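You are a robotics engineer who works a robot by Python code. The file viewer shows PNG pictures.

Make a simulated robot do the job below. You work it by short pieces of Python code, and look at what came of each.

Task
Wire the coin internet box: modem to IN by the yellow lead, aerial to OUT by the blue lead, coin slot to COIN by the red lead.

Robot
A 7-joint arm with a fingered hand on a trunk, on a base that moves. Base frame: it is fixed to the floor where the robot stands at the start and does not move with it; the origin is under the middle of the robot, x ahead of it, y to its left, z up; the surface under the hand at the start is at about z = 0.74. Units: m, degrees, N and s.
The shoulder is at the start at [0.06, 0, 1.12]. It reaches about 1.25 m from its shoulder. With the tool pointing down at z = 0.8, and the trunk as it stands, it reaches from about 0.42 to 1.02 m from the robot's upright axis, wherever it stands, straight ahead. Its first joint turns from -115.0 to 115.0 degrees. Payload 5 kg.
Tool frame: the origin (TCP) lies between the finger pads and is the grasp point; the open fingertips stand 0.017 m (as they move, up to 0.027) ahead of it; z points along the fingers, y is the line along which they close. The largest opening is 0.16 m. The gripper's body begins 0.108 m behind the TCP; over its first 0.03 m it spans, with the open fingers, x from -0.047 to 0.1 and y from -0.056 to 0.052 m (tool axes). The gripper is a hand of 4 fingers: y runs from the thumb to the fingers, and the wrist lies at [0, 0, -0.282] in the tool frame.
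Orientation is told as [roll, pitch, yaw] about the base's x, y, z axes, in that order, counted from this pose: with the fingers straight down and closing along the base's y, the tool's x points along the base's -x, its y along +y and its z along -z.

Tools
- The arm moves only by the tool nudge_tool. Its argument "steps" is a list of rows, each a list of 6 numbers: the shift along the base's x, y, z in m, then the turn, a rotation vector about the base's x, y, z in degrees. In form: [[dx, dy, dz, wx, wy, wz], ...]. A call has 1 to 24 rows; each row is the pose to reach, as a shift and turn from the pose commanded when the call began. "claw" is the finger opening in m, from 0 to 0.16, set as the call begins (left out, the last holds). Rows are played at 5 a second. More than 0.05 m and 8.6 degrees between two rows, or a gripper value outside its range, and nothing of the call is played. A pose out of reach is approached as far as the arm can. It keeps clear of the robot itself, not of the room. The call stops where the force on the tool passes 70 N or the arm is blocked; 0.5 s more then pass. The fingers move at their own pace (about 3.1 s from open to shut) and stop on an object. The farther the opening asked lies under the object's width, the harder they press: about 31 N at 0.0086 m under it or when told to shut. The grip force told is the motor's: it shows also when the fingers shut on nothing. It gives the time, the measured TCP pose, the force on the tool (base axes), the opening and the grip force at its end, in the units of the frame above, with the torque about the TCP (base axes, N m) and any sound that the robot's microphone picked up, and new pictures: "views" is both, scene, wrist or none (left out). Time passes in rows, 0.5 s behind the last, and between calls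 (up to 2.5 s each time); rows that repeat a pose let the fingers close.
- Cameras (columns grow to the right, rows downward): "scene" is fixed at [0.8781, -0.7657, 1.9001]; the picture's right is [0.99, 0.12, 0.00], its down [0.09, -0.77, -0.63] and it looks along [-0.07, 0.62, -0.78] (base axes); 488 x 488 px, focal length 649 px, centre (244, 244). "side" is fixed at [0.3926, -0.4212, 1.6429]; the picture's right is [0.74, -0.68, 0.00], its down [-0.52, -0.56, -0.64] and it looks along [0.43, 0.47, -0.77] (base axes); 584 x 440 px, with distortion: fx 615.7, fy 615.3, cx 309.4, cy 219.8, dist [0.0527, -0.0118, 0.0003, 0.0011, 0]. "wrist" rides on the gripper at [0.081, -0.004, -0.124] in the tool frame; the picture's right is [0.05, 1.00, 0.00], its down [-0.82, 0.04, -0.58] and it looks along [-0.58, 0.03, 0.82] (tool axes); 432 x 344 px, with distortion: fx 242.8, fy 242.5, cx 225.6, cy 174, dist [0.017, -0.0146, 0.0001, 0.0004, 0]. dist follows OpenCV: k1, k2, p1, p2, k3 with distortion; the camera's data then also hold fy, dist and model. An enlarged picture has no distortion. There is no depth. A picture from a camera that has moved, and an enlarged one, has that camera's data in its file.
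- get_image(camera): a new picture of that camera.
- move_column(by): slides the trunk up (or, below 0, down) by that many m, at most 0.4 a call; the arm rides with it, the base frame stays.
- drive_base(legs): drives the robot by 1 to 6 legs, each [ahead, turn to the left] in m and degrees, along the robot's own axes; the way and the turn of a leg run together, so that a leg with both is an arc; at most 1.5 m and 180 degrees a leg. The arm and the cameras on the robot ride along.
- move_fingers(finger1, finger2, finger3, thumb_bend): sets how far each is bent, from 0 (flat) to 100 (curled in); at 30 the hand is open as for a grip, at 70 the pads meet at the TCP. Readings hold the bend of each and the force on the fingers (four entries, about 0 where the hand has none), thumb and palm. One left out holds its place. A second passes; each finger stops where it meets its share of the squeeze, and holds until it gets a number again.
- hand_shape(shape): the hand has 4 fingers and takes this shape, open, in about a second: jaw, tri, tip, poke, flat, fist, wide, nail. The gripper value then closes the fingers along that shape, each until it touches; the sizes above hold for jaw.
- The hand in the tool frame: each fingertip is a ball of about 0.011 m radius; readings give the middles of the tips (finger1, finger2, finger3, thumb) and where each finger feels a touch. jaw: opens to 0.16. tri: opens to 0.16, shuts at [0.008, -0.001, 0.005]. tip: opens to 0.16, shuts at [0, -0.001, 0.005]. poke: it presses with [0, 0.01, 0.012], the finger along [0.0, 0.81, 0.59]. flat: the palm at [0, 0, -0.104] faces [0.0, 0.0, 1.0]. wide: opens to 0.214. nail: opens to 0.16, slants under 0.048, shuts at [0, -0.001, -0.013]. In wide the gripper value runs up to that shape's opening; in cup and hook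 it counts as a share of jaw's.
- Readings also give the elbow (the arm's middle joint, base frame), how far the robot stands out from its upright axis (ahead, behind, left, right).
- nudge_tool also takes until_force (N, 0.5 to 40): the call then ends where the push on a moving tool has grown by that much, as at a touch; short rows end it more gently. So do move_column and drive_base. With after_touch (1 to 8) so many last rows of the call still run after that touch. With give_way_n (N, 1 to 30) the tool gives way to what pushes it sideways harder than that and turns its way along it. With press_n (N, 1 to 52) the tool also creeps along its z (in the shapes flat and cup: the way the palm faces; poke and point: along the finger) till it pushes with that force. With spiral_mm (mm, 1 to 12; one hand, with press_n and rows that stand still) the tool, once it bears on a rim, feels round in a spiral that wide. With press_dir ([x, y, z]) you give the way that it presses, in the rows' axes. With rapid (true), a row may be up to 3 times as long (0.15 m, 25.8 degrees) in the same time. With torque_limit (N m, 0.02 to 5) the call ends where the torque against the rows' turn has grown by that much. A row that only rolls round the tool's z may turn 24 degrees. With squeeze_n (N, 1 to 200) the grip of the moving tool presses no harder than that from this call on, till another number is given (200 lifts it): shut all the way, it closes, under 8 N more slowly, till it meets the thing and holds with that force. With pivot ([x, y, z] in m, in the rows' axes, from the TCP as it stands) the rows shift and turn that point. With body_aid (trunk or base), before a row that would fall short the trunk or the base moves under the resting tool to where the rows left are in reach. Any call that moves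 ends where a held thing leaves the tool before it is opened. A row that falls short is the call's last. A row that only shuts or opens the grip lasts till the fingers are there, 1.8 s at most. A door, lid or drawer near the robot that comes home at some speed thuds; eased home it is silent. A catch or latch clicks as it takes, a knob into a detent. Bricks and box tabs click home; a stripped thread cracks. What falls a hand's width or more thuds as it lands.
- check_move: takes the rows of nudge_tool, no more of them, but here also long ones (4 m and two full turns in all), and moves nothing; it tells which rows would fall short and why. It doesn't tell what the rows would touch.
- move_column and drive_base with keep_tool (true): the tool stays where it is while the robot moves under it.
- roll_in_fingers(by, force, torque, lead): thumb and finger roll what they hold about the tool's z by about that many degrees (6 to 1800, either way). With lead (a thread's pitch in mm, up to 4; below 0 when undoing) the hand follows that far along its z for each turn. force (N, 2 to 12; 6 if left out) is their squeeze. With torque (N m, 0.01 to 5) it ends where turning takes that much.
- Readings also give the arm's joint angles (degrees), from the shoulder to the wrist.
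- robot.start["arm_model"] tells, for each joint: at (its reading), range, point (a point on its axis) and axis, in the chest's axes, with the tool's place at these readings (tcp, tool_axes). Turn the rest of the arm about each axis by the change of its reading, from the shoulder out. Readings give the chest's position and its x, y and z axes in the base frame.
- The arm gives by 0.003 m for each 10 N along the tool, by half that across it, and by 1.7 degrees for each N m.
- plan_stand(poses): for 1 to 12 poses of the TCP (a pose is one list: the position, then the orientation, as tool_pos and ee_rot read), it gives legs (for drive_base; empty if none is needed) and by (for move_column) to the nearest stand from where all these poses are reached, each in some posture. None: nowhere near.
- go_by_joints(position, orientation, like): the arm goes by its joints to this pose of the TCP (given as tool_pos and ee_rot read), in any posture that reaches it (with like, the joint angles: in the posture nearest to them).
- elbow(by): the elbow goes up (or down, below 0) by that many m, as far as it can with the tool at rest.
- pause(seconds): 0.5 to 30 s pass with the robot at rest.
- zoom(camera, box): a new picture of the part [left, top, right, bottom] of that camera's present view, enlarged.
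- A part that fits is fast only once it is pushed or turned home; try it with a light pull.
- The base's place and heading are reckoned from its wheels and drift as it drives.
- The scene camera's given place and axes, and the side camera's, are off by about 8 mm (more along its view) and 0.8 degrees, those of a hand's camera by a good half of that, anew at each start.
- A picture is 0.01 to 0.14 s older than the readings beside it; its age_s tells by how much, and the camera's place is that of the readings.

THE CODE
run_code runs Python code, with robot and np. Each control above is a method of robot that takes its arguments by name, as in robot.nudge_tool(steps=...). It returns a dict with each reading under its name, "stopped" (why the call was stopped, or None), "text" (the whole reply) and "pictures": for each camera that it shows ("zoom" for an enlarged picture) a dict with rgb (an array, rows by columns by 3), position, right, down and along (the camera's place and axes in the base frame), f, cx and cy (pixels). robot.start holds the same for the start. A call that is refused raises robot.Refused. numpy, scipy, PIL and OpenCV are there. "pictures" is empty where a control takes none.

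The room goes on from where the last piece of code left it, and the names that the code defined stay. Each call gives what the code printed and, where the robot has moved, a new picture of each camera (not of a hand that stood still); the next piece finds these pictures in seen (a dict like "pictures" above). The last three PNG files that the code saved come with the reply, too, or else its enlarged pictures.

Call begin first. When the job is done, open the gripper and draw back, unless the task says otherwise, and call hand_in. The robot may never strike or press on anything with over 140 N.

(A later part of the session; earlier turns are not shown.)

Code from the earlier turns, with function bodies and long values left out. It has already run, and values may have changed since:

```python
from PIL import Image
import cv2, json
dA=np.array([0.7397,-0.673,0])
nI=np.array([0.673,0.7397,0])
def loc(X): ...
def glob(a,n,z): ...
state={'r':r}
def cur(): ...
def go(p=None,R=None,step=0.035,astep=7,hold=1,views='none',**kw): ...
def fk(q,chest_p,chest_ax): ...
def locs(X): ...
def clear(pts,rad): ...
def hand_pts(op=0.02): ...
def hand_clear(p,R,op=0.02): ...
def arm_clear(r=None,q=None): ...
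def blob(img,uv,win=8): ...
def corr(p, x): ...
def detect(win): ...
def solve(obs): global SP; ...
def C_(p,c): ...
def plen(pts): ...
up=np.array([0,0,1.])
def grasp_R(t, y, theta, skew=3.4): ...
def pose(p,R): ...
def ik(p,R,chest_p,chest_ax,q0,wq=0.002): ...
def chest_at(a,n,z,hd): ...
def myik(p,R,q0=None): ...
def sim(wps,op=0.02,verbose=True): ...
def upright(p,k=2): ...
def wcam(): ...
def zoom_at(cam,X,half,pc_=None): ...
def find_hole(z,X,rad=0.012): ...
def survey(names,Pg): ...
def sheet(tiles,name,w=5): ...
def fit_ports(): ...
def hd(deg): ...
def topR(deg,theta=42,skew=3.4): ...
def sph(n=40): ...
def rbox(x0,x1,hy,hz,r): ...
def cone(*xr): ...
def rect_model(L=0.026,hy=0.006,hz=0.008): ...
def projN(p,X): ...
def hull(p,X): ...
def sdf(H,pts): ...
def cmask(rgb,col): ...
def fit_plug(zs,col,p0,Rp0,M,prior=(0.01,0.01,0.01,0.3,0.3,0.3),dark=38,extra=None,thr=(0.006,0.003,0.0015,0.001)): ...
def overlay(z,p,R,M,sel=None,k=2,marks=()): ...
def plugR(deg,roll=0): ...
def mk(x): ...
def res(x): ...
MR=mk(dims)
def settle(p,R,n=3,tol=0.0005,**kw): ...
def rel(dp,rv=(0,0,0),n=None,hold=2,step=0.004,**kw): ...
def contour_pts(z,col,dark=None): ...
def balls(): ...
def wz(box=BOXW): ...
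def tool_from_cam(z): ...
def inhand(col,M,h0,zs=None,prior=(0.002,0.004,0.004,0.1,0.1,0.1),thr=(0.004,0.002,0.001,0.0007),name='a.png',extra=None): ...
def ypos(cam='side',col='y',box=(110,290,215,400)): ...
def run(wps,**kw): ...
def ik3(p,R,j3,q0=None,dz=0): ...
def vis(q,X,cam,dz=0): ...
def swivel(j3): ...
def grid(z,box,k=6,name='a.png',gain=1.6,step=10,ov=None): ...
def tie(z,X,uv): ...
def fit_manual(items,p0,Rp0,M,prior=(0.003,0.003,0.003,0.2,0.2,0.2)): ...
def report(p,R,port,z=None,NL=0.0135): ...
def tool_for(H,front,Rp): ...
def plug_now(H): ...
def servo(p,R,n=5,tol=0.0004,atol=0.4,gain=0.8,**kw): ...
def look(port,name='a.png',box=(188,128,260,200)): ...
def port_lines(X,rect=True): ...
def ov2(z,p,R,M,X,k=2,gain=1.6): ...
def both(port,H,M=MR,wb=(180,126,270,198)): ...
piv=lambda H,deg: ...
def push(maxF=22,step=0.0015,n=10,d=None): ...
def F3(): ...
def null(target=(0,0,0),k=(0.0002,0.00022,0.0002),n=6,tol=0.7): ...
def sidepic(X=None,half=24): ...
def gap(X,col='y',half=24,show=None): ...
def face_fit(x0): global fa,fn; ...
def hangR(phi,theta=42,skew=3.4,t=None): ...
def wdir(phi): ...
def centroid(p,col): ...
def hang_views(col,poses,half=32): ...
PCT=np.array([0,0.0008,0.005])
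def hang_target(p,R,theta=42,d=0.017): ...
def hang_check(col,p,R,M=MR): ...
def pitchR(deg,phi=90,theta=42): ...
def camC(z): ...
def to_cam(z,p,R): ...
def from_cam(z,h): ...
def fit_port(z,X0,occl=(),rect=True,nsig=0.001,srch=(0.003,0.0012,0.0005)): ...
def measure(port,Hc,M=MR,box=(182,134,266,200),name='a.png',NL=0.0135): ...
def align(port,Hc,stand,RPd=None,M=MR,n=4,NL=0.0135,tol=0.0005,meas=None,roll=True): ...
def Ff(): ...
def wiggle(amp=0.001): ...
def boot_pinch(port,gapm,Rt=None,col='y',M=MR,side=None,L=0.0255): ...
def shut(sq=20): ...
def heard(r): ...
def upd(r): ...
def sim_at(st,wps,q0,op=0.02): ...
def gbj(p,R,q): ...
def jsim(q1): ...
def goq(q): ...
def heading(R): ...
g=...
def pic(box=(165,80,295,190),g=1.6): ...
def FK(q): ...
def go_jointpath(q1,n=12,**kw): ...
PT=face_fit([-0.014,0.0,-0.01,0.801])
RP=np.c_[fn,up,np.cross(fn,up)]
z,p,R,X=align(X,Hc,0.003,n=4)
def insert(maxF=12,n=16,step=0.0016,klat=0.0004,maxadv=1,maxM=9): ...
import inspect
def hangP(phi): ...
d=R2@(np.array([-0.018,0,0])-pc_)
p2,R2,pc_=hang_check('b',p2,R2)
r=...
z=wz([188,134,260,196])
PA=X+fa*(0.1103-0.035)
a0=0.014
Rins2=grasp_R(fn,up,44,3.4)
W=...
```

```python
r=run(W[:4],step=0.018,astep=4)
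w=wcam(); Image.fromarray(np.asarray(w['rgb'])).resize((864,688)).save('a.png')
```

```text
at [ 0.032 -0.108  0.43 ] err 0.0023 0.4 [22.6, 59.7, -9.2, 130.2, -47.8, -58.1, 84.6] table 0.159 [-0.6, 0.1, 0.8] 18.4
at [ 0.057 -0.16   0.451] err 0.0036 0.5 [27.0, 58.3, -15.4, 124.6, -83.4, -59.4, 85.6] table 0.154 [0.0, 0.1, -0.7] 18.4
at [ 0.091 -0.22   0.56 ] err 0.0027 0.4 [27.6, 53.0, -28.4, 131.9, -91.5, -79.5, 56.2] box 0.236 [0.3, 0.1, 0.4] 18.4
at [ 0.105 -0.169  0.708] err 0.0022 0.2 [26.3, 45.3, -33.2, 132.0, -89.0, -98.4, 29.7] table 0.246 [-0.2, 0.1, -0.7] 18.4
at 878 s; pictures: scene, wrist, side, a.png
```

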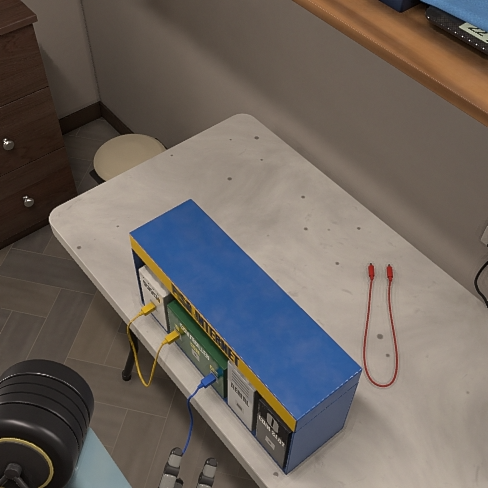

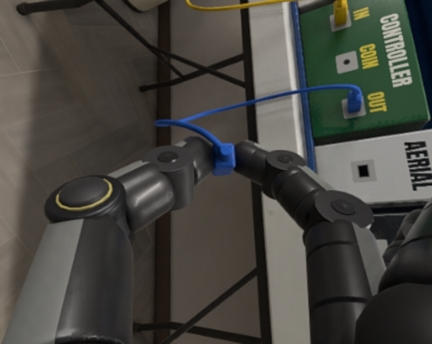

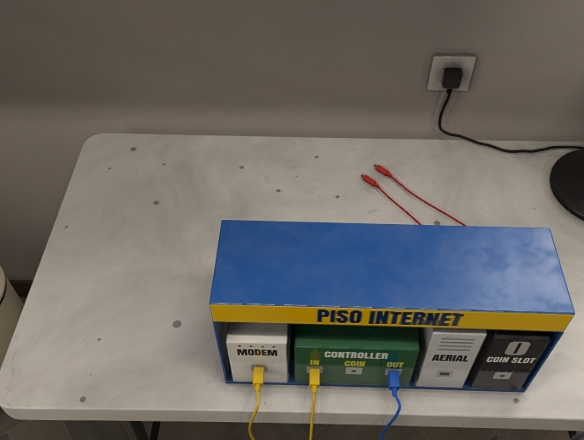

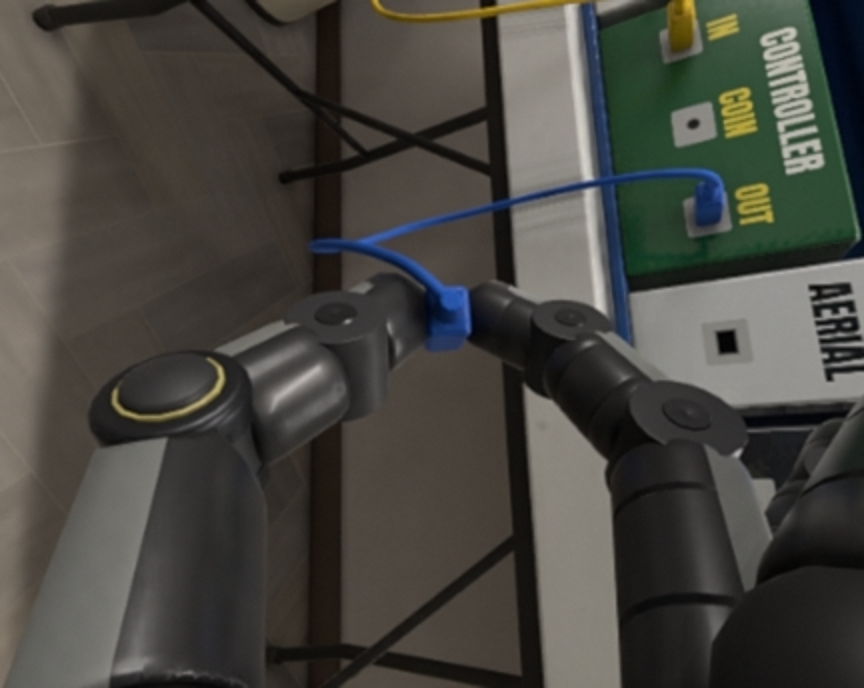

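```python
r=upd(robot.elbow(by=-0.04)); print(r['joint angles'],r['elbow'],r['stopped'],arm_clear())
r=run(W[4:],step=0.012,astep=3)
z=wz([188,134,260,196]); 
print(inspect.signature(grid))
g=grid(z); print(type(g))
```

```text
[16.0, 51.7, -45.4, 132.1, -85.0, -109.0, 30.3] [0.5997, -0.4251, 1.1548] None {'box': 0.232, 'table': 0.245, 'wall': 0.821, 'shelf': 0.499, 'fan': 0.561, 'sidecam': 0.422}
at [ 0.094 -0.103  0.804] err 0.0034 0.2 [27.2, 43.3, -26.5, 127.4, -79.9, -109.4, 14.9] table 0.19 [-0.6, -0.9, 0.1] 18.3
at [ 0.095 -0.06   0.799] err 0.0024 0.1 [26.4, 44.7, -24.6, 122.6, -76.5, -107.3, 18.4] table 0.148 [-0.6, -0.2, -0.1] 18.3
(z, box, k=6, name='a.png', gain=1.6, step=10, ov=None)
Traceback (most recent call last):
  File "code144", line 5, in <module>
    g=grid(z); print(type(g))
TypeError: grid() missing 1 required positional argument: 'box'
at 883 s; pictures: scene, wrist, side, 907_zoom.png
```

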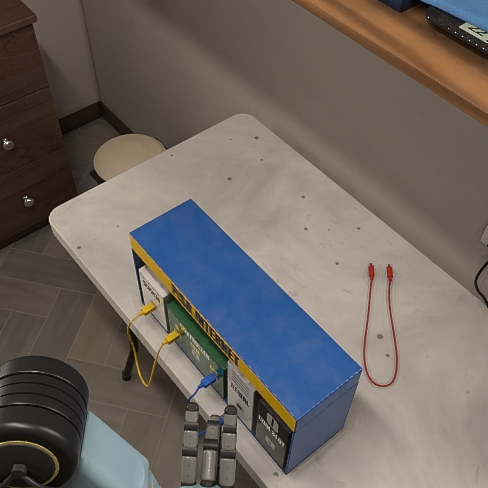

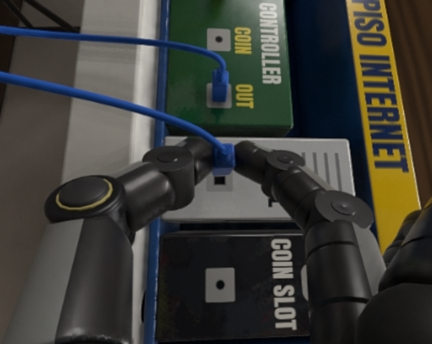

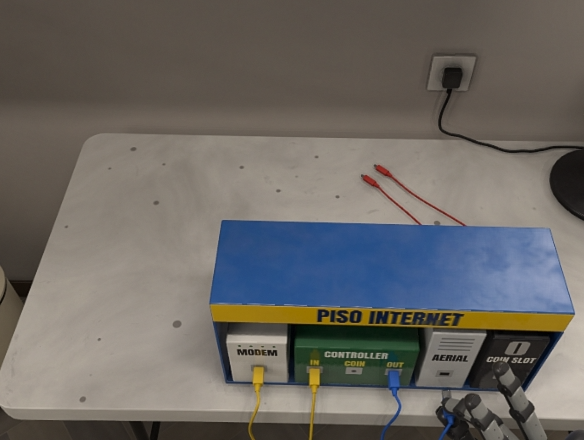

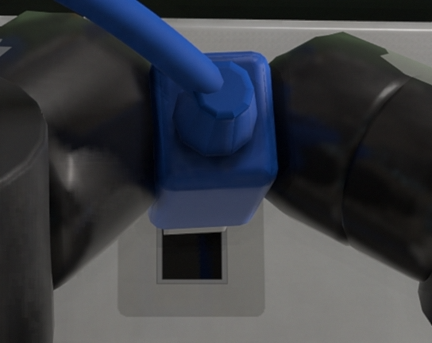

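```python
r=upd(robot.elbow(by=0.02)); print(r['joint angles'],r['elbow'],r['stopped'],arm_clear())
z=wz([188,134,260,196])
grid(z,(130,35,300,250),k=5)
tp,tR=tool_from_cam(z); pg=tp+tR@PCT+fn*0.018
pf,Rf,sel=fit_plug([z],'b',pg,RP,MR,prior=(0.002,0.002,0.002,0.1,0.1,0.1),thr=(0.003,0.0015,0.0008))
report(pf,Rf,PA,z)
Image.fromarray(overlay(z,pf,Rf,MR,sel[0])).save('b.png')
```

```text
[26.4, 44.7, -24.6, 122.7, -76.4, -107.3, 18.3] [0.6046, -0.495, 1.1975] None {'box': 0.194, 'table': 0.148, 'wall': 0.809, 'shelf': 0.531, 'fan': 0.49, 'sidecam': 0.391}
pts [121] rms mm [0.35]
tip-port (a,n,z) mm [ -4.3 -24.   -0.1] yaw(+right) -3.5 pitch(+up) 1.4 roll(top to right) 2.4
pinch in plug mm [-17.2   0.4   0. ] theta 47.0
at 884 s; pictures: scene, wrist, side, a.png, b.png
```

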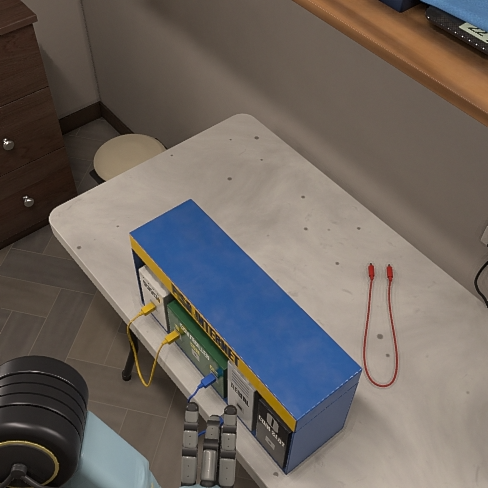

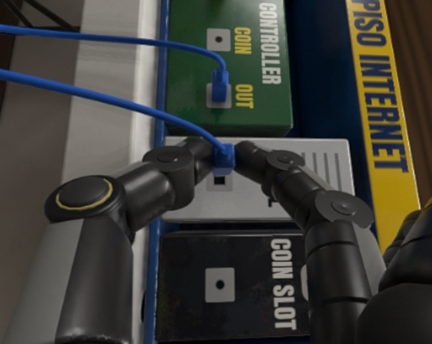

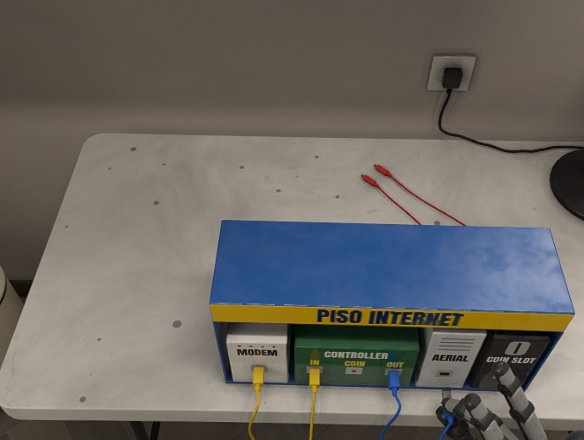

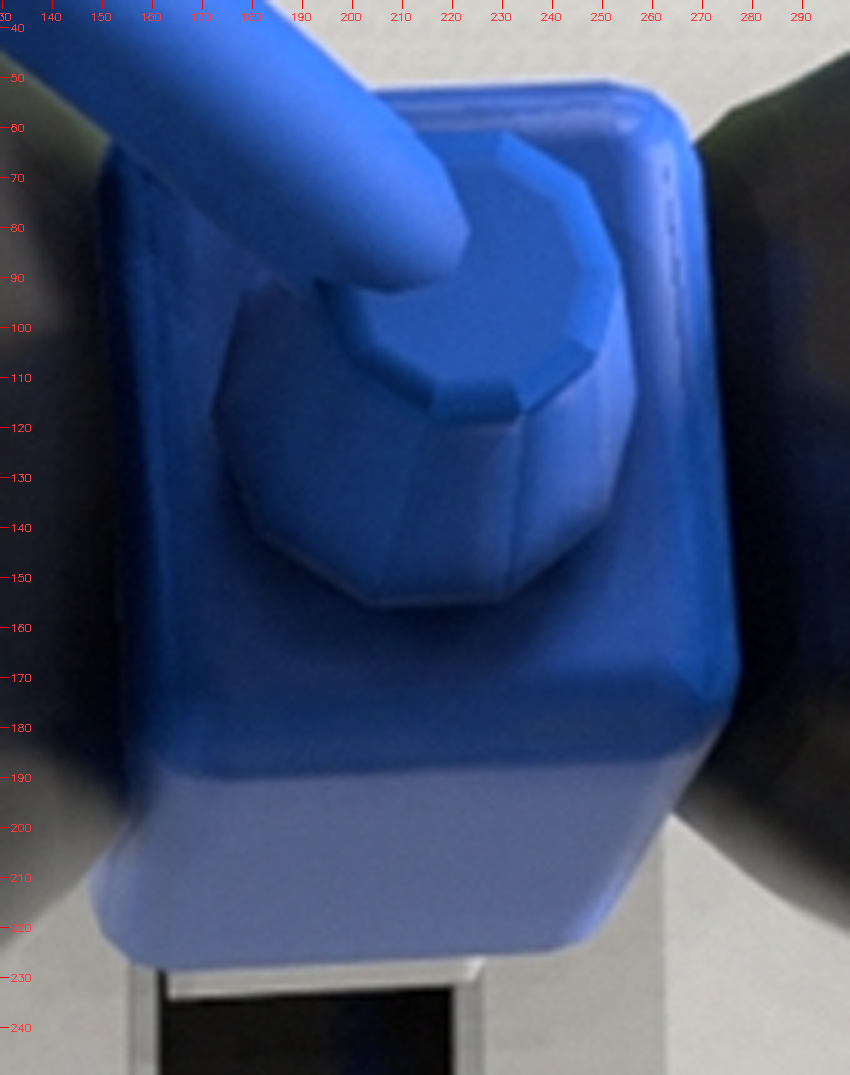

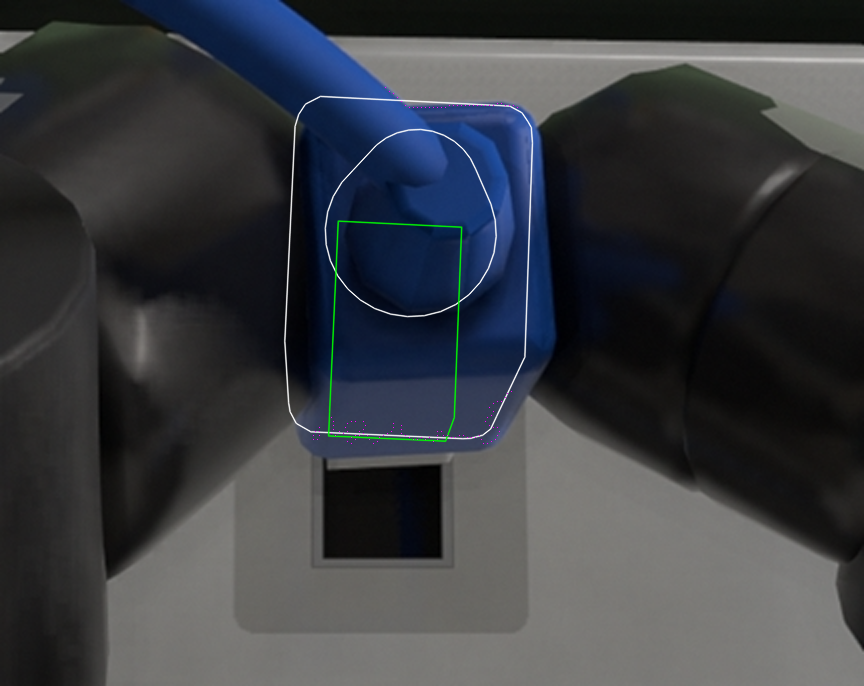

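```python
G=lambda pts,x0,y0,k: [(x0+x/k-0.5,y0+y/k-0.5) for x,y in pts]
body=G([(400,90),(500,85),(600,81),(703,175),(720,400),(738,640),(672,812),(640,872),(612,920),(540,953),(350,961),(170,970),(92,880),(110,845),(100,200),(112,520)],130,35,5)
nose=G([(180,999),(320,991),(460,984),(167,985),(483,965)],130,35,5)
boot=G([(213,420),(637,390),(430,606),(480,129)],130,35,5)
pf,Rf=fit_manual([(z,'body',body,0.0001),(z,'nose',nose,0.00015),(z,'boot',boot,0.0003)],pg,RP,MR)
report(pf,Rf,PA,z); Hc=to_cam(z,pf,Rf)
Image.fromarray(overlay(z,pf,Rf,MR)).save('b.png')
z_,p_,R_,XA=measure(PA,Hc); print(loc(XA))
```

```text
res [-0.6 -0.2  0.1  0.1  0.5  0.8 -0.8 -0.   0.1 -0.1 -0.2  0.1  2.3 -2.6  2.2 -7.3  0.3  0.  -0.1  2.1  0.1  0.5 -0.3 -0.6 -0.1]
sigma [1.   0.13 0.2 ] [0.5 0.3 0.3]
tip-port (a,n,z) mm [ -2.3 -23.6  -0.6] yaw(+right) -0.5 pitch(+up) -0.9 roll(top to right) -3.2
pinch in plug mm [-17.5  -0.4  -0.3] theta 43.9
port pts 34 inl 34 [ 0.0936 -0.002   0.8011] moved mm [-0.5 -0.   0.5]
tip-port mm [ -2.1 -23.6  -1. ] yaw 0.1 pitch -0.9 roll -3.2
[ 0.0936 -0.002   0.8011]
at 884 s; pictures: b.png, a.png
```

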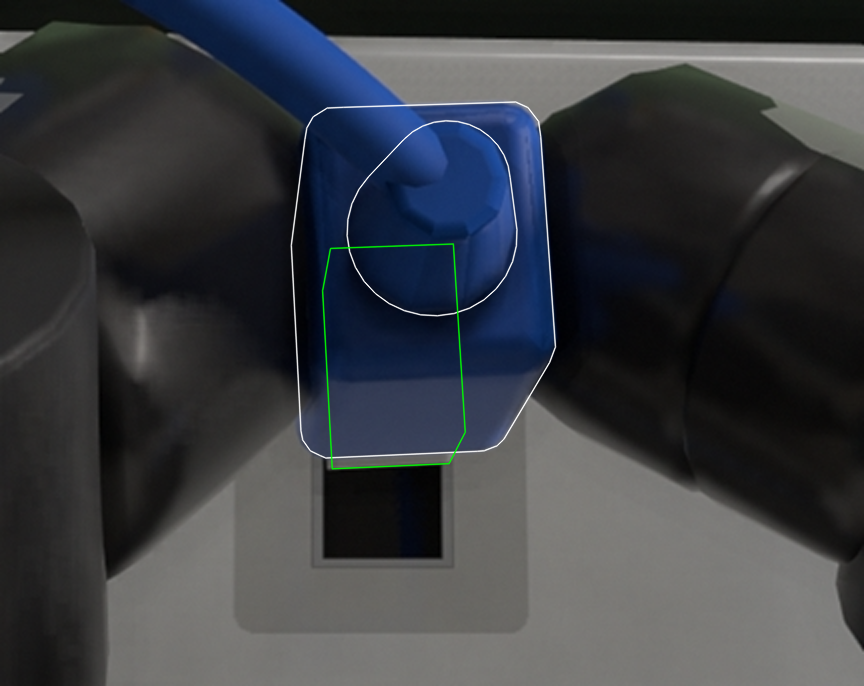

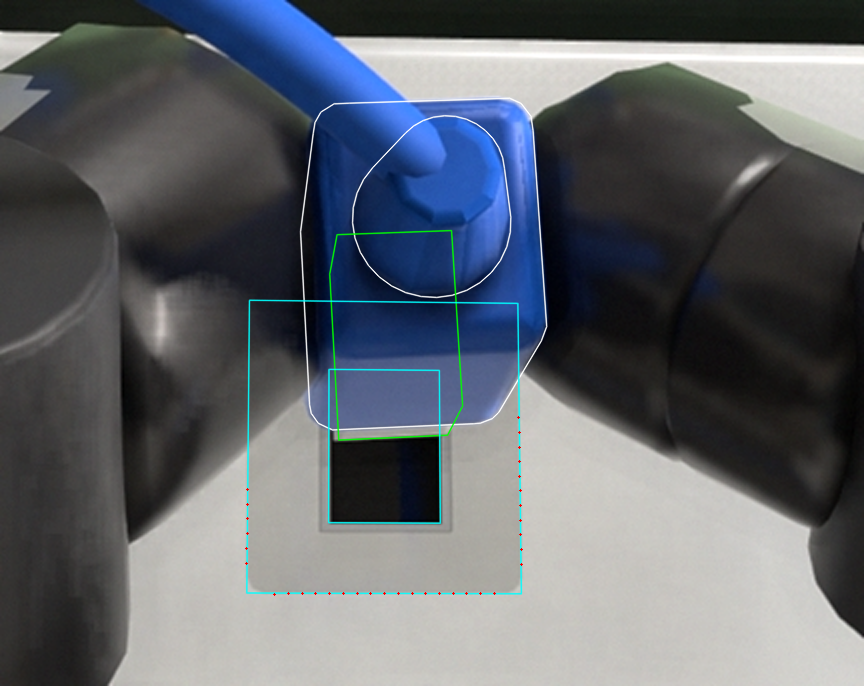

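```python
z_,p_,R_,XA=align(XA,Hc,0.010,n=1)
z_,p_,R_,XA=align(XA,Hc,0.003)
print(loc(XA),state['r']['joint angles'])
Image.fromarray(sidepic(XA+dA*0.013+nI*0.002)).save('b.png')
```

```text
port pts 34 inl 34 [ 0.0936 -0.002   0.8011] moved mm [ 0. -0. -0.]
tip-port mm [ -2.1 -23.5  -1. ] yaw 0.1 pitch -0.9 roll -3.2
rel -> [ 0.0975 -0.0472  0.7988] F(a,n,z) [-0.26 -0.05 -0.07] M [0.03, -0.02, 0.01] w 0.132 18.3 ff [0.0, 18.3, 0.0, 0.0, 18.5, 0.0] None 
port pts 27 inl 27 [ 0.0941 -0.0029  0.8006] moved mm [ 0.5 -1.  -0.4]
tip-port mm [  0.2 -11.5  -0.1] yaw -0.3 pitch 0.1 roll -0.2
port pts 26 inl 26 [ 0.0941 -0.003   0.8006] moved mm [ 0.  -0.1 -0. ]
tip-port mm [  0.2 -11.4  -0.1] yaw -0.3 pitch 0.1 roll -0.2
rel -> [ 0.0968 -0.0389  0.7978] F(a,n,z) [0.59 0.2  0.01] M [-0.01, 0.06, 0.0] w 0.132 18.2 ff [0.1, 18.3, 0.1, 0.0, 18.4, 0.1] None 
port pts 24 inl 24 [ 0.0938 -0.0033  0.8013] moved mm [-0.3 -0.4  0.7]
tip-port mm [-0.2 -3.  -0.7] yaw -0.3 pitch 0.1 roll -0.1
rel -> [ 0.096  -0.0399  0.7994] F(a,n,z) [-0.06  0.16 -0.25] M [0.0, 0.0, 0.01] w 0.132 18.2 ff [0.0, 18.3, 0.0, 0.1, 18.5, 0.0] None 
port pts 27 inl 26 [ 0.0943 -0.0033  0.8017] moved mm [ 0.2 -0.3  1.1]
tip-port mm [-0.1 -2.6  0.1] yaw -0.3 pitch 0.2 roll -0.2
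[ 0.0943 -0.0033  0.8017] [27.2, 46.6, -22.3, 119.6, -74.5, -108.6, 20.7]
at 888 s; pictures: scene, wrist, side, a.png, b.png
```

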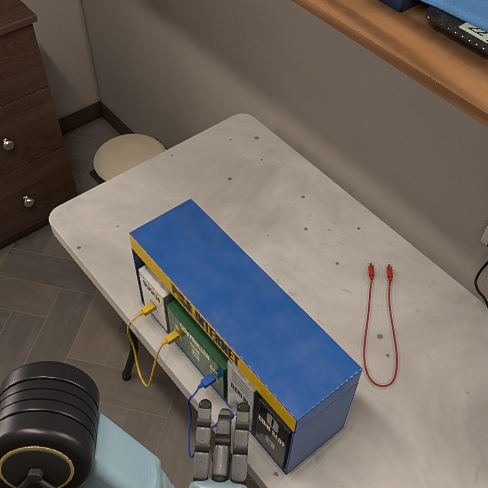

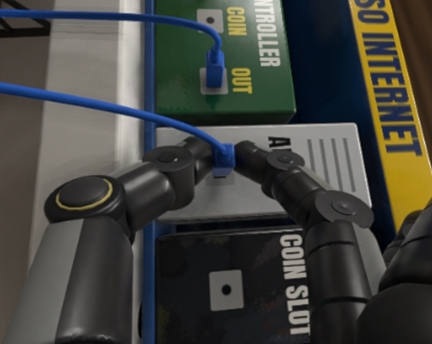

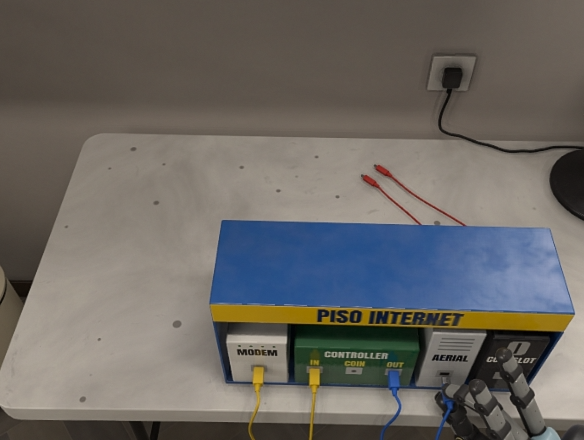

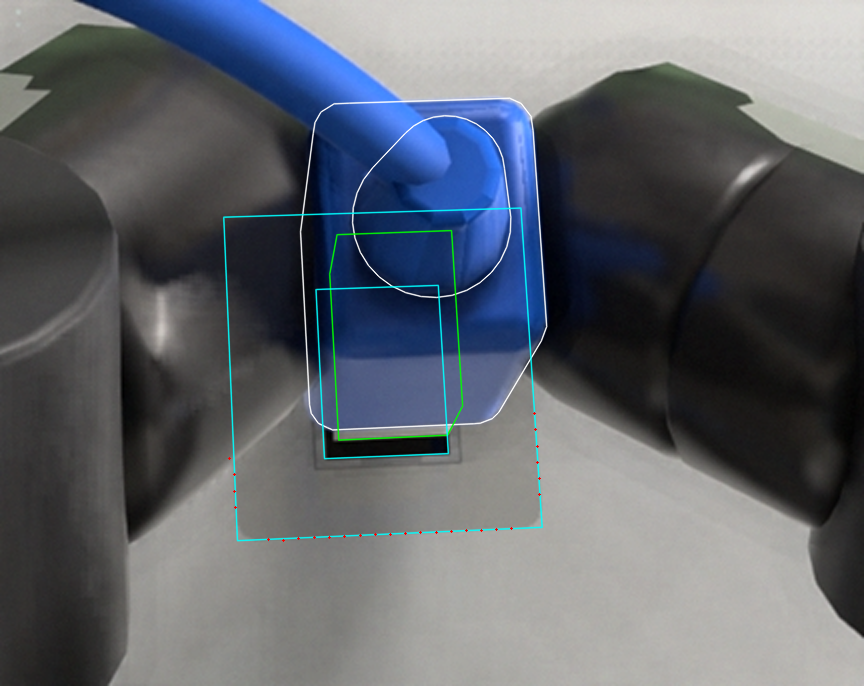

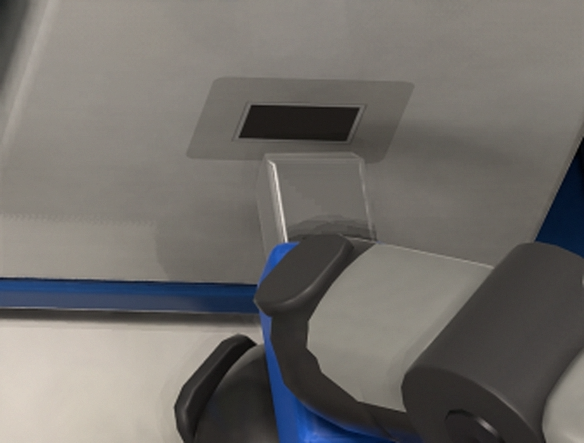

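```python
insert(7,n=14,maxadv=0.0145,maxM=0.14)
Image.fromarray(sidepic(XA+dA*0.013+nI*0.002)).save('b.png')
z=wz([165,105,285,200]); Image.fromarray(z['rgb']).save('a.png')
```

```text
0 adv 2.1 [ 0.0962 -0.0378  0.801 ] [-0.   0.3 -0.2] [0.04, 0.01, -0.01] [0.1, 18.3, 0.0, 0.0, 18.4, 0.0] 
1 adv 3.0 [ 0.0974 -0.0369  0.7997] [ 0.1 -0.2 -0.8] [-0.01, 0.01, -0.03] [0.1, 18.4, 0.1, 0.0, 18.3, 0.0] 
2 adv 5.0 [ 0.097  -0.0349  0.7999] [-0.  -0.1 -0. ] [-0.02, -0.01, -0.02] [0.0, 18.3, 0.0, 0.0, 18.4, 0.0] 
3 adv 6.3 [ 0.0975 -0.0336  0.8001] [ 0.1  0.2 -0.2] [0.02, -0.02, -0.03] [0.1, 18.3, 0.0, 0.1, 18.4, 0.1] 
4 adv 8.6 [ 0.0971 -0.0313  0.7992] [-0.6 -2.4  0.3] [0.0, 0.0, 0.03] [0.1, 18.4, 0.0, 0.1, 18.3, 0.0] 
5 adv 8.9 [ 0.0972 -0.031   0.7995] [-1.1 -2.7 -0.5] [0.01, 0.03, 0.04] [0.1, 18.2, 0.0, 0.1, 18.9, 0.0] 
6 adv 9.7 [ 0.0971 -0.0302  0.7997] [-0.3 -4.3  0.1] [0.0, 0.02, 0.05] [0.0, 18.6, 0.0, 0.1, 18.8, 0.0] 
7 adv 11.9 [ 0.0962 -0.028   0.7994] [-0.3 -3.3 -0. ] [0.06, -0.03, -0.01] [0.1, 18.6, 0.1, 0.0, 18.5, 0.0] 
8 adv 11.4 [ 0.0967 -0.0286  0.8   ] [-0.1 -3.7 -0.3] [0.04, 0.0, 0.05] [0.1, 18.7, 0.0, 0.1, 18.5, 0.0] 
9 adv 11.6 [ 0.0969 -0.0284  0.7999] [-0.3 -4.5 -0.2] [0.0, -0.03, 0.02] [0.0, 18.8, 0.0, 0.1, 18.5, 0.1] 
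10 adv 12.9 [ 0.0966 -0.027   0.7992] [-0.6 -6.6  0.6] [-0.05, 0.05, 0.02] [0.0, 18.9, 0.1, 0.1, 19.7, 0.0]
at 903 s; pictures: scene, wrist, side, b.png, a.png
```

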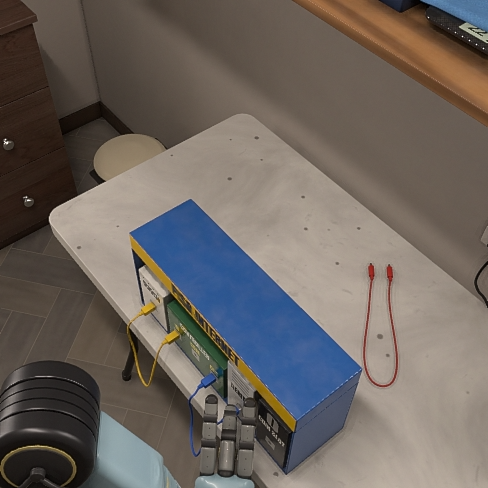

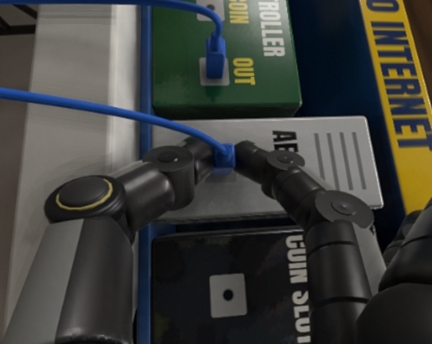

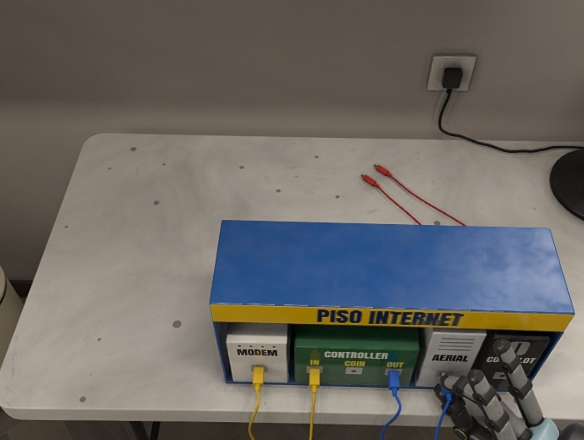

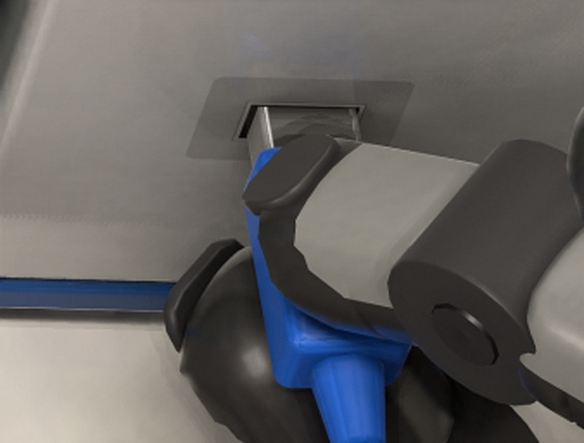

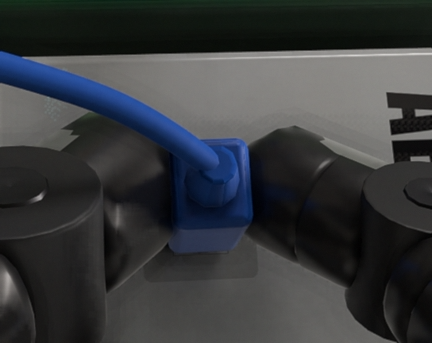

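```python
insert(12,n=8,maxadv=0.009,maxM=0.16,step=0.0012)
print(state['r'].get('touch'))
Image.fromarray(sidepic(XA+dA*0.013+nI*0.002)).save('b.png')
z=wz([165,105,285,200]); Image.fromarray(z['rgb']).save('a.png')
```

```text
0 adv 0.5 [ 0.0964 -0.0265  0.7997] [-0.7 -8.4 -0.8] [-0.06, 0.02, -0.01] [0.0, 18.4, 0.0, 0.0, 20.5, 0.0] 
1 adv 0.9 [ 0.0973 -0.0261  0.8   ] [-0.8 -9.4  0.9] [-0.1, 0.07, 0.0] [0.1, 18.9, 0.0, 0.1, 21.6, 0.0] 
2 adv 1.1 [ 0.0972 -0.0259  0.7999] [  0.  -11.    0.9] [-0.19, 0.08, 0.01] [0.0, 19.1, 0.0, 0.0, 22.4, 0.0] 
[None, [-0.0001, 0.0063, 0.0048], None, [0.0003, -0.0063, 0.0039]]
at 907 s; pictures: scene, wrist, side, b.png, a.png
```

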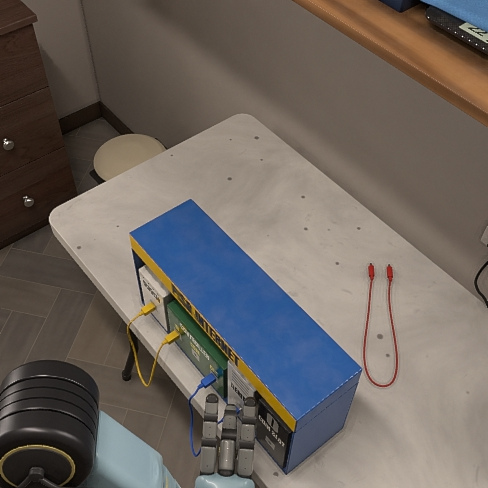

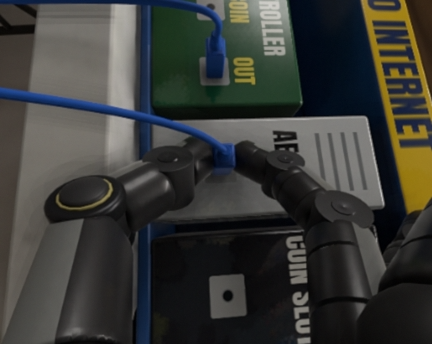

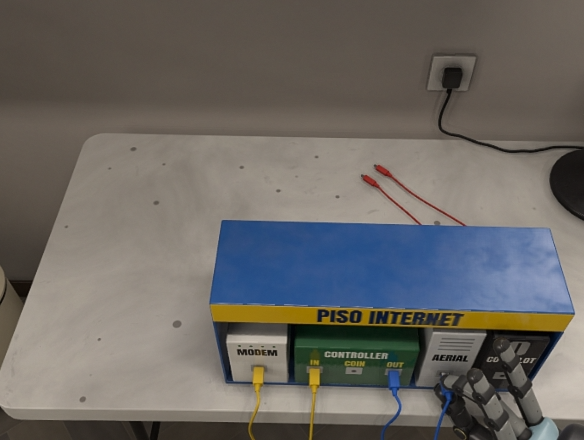

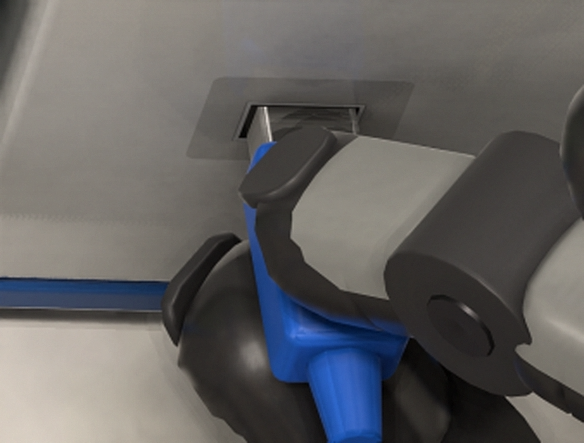

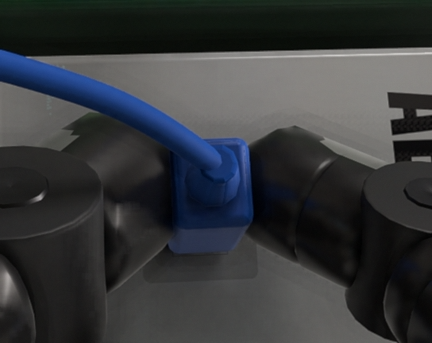

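```python
rel(-fn*0.0018,n=2,hold=3)
null(target=(0,-0.8,0),n=4)
p_rel,R_rel=cur()
rel([0,0,0],n=1,hold=6,claw=0.017)
rel(dA*0.012-nI*0.02,step=0.003,hold=3,claw=0.02)
Image.fromarray(sidepic(XA+dA*0.013+nI*0.002)).save('b.png')
z=wz([165,105,285,200]); Image.fromarray(z['rgb']).save('a.png')
```

```text
rel -> [ 0.0967 -0.026   0.7999] F(a,n,z) [ 0.89 -7.9   0.94] M [-0.13, 0.05, -0.07] w 0.1319 20.3 ff [0.0, 19.0, 0.0, 0.1, 21.7, 0.1] None 
rel -> [ 0.0957 -0.0266  0.7999] F(a,n,z) [ 1.03 -3.45  0.48] M [-0.11, 0.02, -0.03] w 0.1319 19.5 ff [0.0, 18.7, 0.1, 0.1, 20.3, 0.0] None 
rel -> [ 0.0959 -0.0268  0.7999] F(a,n,z) [-0.01 -1.17  0.45] M [-0.08, 0.0, -0.06] w 0.132 19.5 ff [0.1, 18.6, 0.0, 0.0, 20.0, 0.0] None 
rel -> [ 0.0968 -0.0275  0.8002] F(a,n,z) [-0.23 -2.69  3.38] M [-0.28, 0.16, -0.1] w 0.0156 0.0 ff [0.1, 0.0, 0.0, 0.0, 5.5, 0.1] None 
rel -> [ 0.1088 -0.0461  0.8014] F(a,n,z) [ 0.08 -0.03 -0.23] M [0.01, -0.04, 0.01] w 0.0194 0.0 ff [0.1, 0.0, 0.0, 0.0, 0.0, 0.1] None
at 916 s; pictures: scene, wrist, side, b.png, a.png
```

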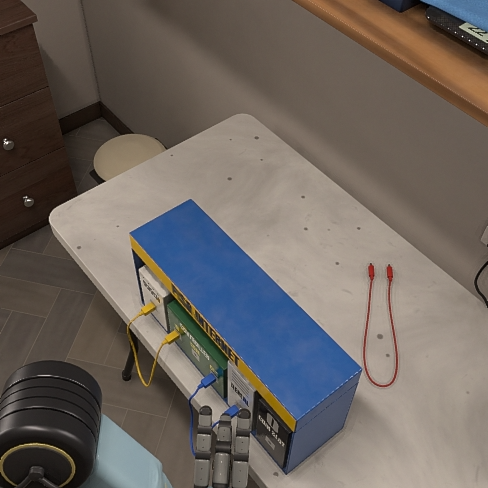

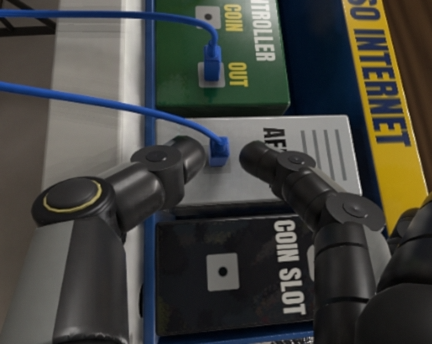

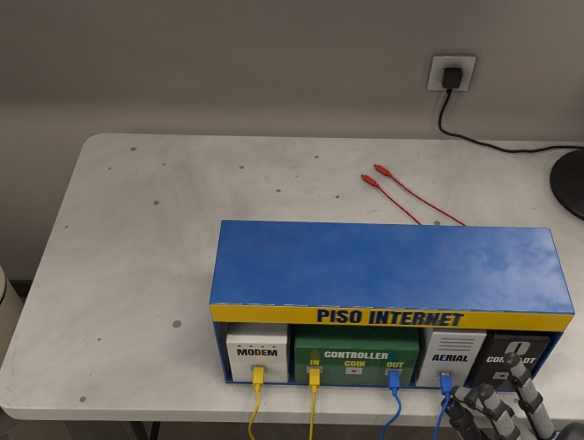

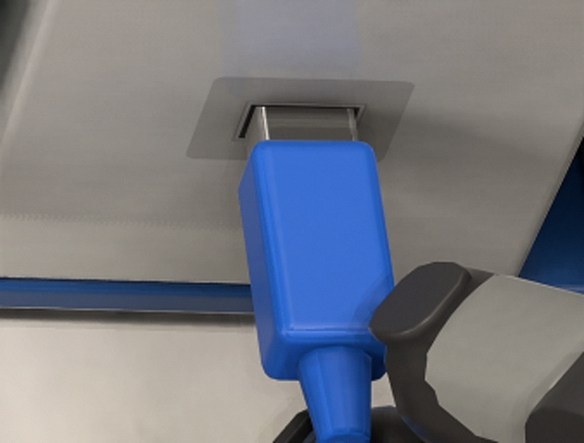

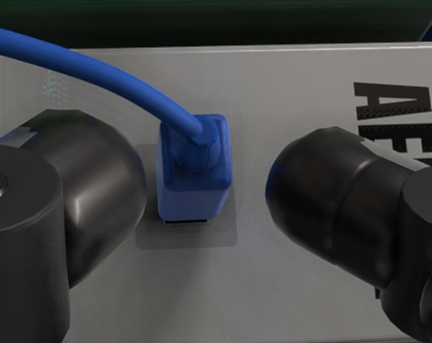

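```python
pt=glob(0.0962,-0.0440,0.7998)
go(pt,R_rel,step=0.003,hold=3); servo(pt,R_rel,n=2,tol=0.0008)
rel([0,0,0],n=1,hold=4,claw=0.012)
z=wz([170,110,280,198]); tp,tR=tool_from_cam(z)
im=cv2.resize(np.asarray(z['rgb']),None,fx=2,fy=2,interpolation=cv2.INTER_CUBIC).copy(); u,v=projN(z,(tp+tR@PCT)[None])[0]; cv2.drawMarker(im,(int(u*2+1),int(v*2+1)),(0,255,255),cv2.MARKER_CROSS,14,1); Image.fromarray(im).save('a.png')
Image.fromarray(sidepic(XA+dA*0.013-nI*0.012,28)).save('b.png')
```

```text
servo 1 [-0.5  0.3 -0.4] [ 0.2 -0.4 -0. ] [-0.1, -0.9, -0.2]
rel -> [ 0.0957 -0.0437  0.7994] F(a,n,z) [0.31 0.18 0.13] M [0.02, 0.02, -0.02] w 0.0116 0.1 ff [0.0, 0.1, 0.1, 0.0, 0.0, 0.1] None
at 922 s; pictures: scene, wrist, side, a.png, b.png
```

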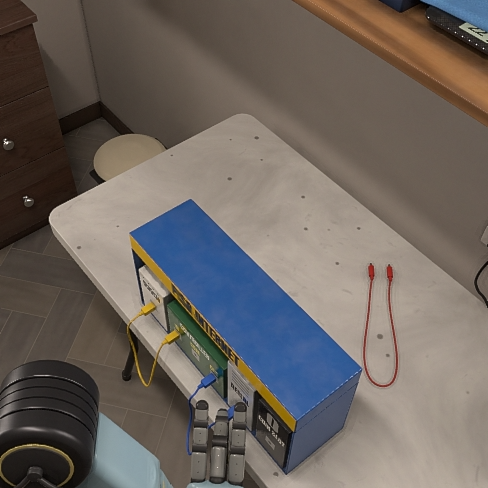

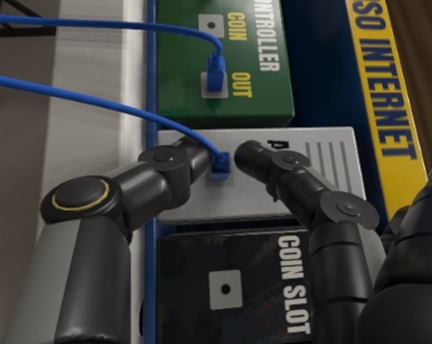

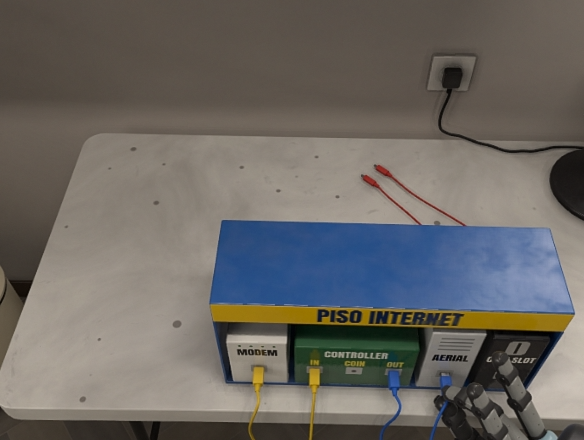

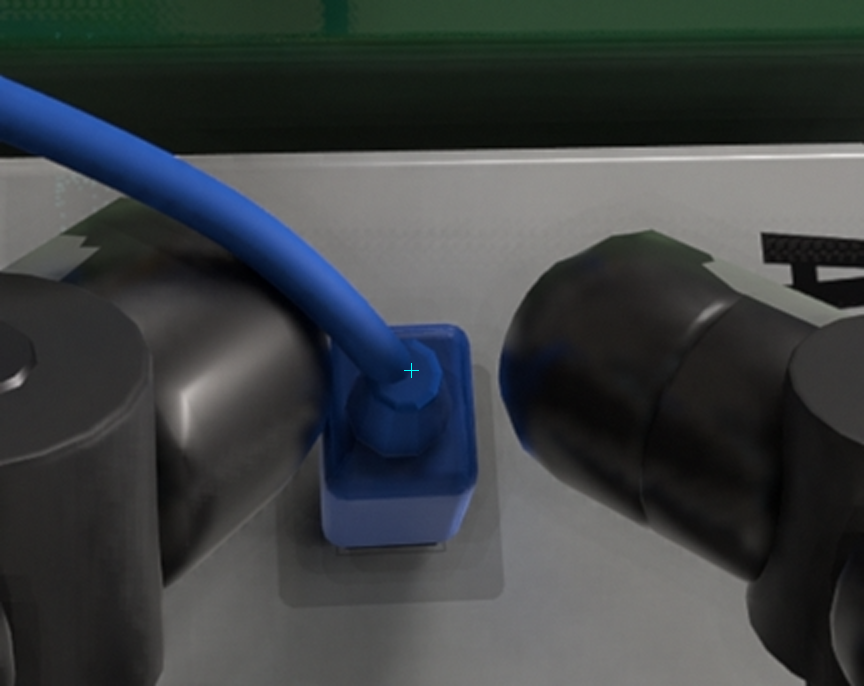

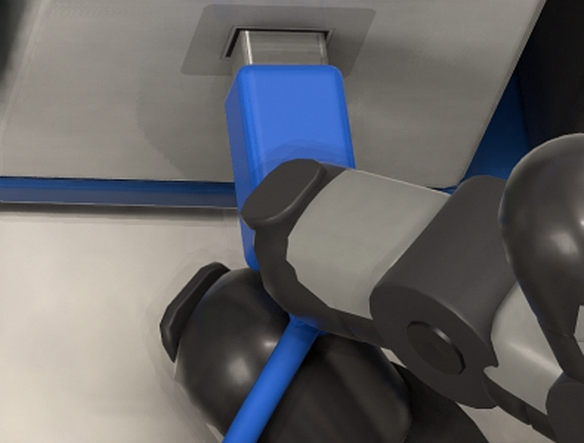

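```python
SN={'snap':False}
_upd0=upd
def upd(r):
    if 'tool_pos' in r: state['r']=r
    h=heard(r)
    if h: print('   ***',h); SN['snap']=True
    return r
def push_home(maxF,rounds=3,maxadv=0.009,klat=0.0003):
    SN['snap']=False; n0=np.dot(state['r']['tool_pos'],fn)
    for k in range(rounds):
        for j in range(6):
            F=Ff()
            if -F[1]>maxF-0.7 and abs(F[0])<1.2 and abs(F[2])<1.2: break
            insert(maxF,n=1,klat=klat,step=0.0012)
            if SN['snap'] or np.dot(state['r']['tool_pos'],fn)-n0>maxadv: return
        wiggle()
        if SN['snap'] or np.dot(state['r']['tool_pos'],fn)-n0>maxadv: return
rel(dA*0.001,n=1,hold=2)
shut()
null(target=(0,-1,0),n=2)
push_home(14,rounds=2)
Image.fromarray(sidepic(XA+dA*0.013+nI*0.002)).save('b.png')
z=wz([165,105,285,200]); Image.fromarray(z['rgb']).save('a.png')
```

```text
rel -> [ 0.098  -0.0436  0.799 ] F(a,n,z) [ 0.17  0.13 -0.09] M [-0.01, -0.04, 0.02] w 0.0117 0.0 ff [0.0, 0.0, 0.0, 0.0, 0.0, 0.0] None 
rel -> [ 0.0982 -0.0439  0.799 ] F(a,n,z) [-0.19 -0.97  0.08] M [-0.02, 0.03, -0.01] w 0.0011 9.2 ff [0.0, 8.5, 0.1, 0.0, 8.0, 0.0] None 
[None, [-0.0019, 0.0038, 0.0088], None, [-0.0037, -0.006, 0.008]]
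[14.0, 69.0, 1.0, 69.0] [0.0, 8.5, 0.0, 0.1, 8.1, 0.0]
0 adv 0.2 [ 0.0978 -0.0436  0.7994] [-0.1 -5.1  0.2] [-0.03, -0.04, -0.01] [0.1, 9.5, 0.0, 0.1, 9.4, 0.0] 
0 adv 0.6 [ 0.0982 -0.043   0.7985] [ 0.2 -8.2 -0.1] [0.01, -0.01, 0.03] [0.0, 10.9, 0.0, 0.0, 10.4, 0.0] 
0 adv 0.3 [ 0.0986 -0.0427  0.7983] [-0.1 -9.   0. ] [-0.02, -0.04, 0.04] [0.0, 11.3, 0.0, 0.0, 10.4, 0.0] 
0 adv 2.2 [ 0.0978 -0.0406  0.7986] [-0.3 -8.3  0.1] [-0.01, -0.02, 0.02] [0.1, 11.3, 0.0, 0.0, 9.9, 0.0] 
0 adv 0.1 [ 0.0978 -0.0404  0.7986] [-0.2 -9.2  0.1] [0.06, 0.0, 0.05] [0.0, 11.5, 0.0, 0.0, 10.3, 0.1] 
   *** ['heard: snap']
0 adv 1.1 [ 0.0991 -0.0394  0.7983] [-0.3 -9.4  0.1] [0.01, -0.04, 0.04] [0.1, 11.4, 0.0, 0.0, 10.4, 0.0]
at 936 s; pictures: scene, wrist, side, b.png, a.png
```

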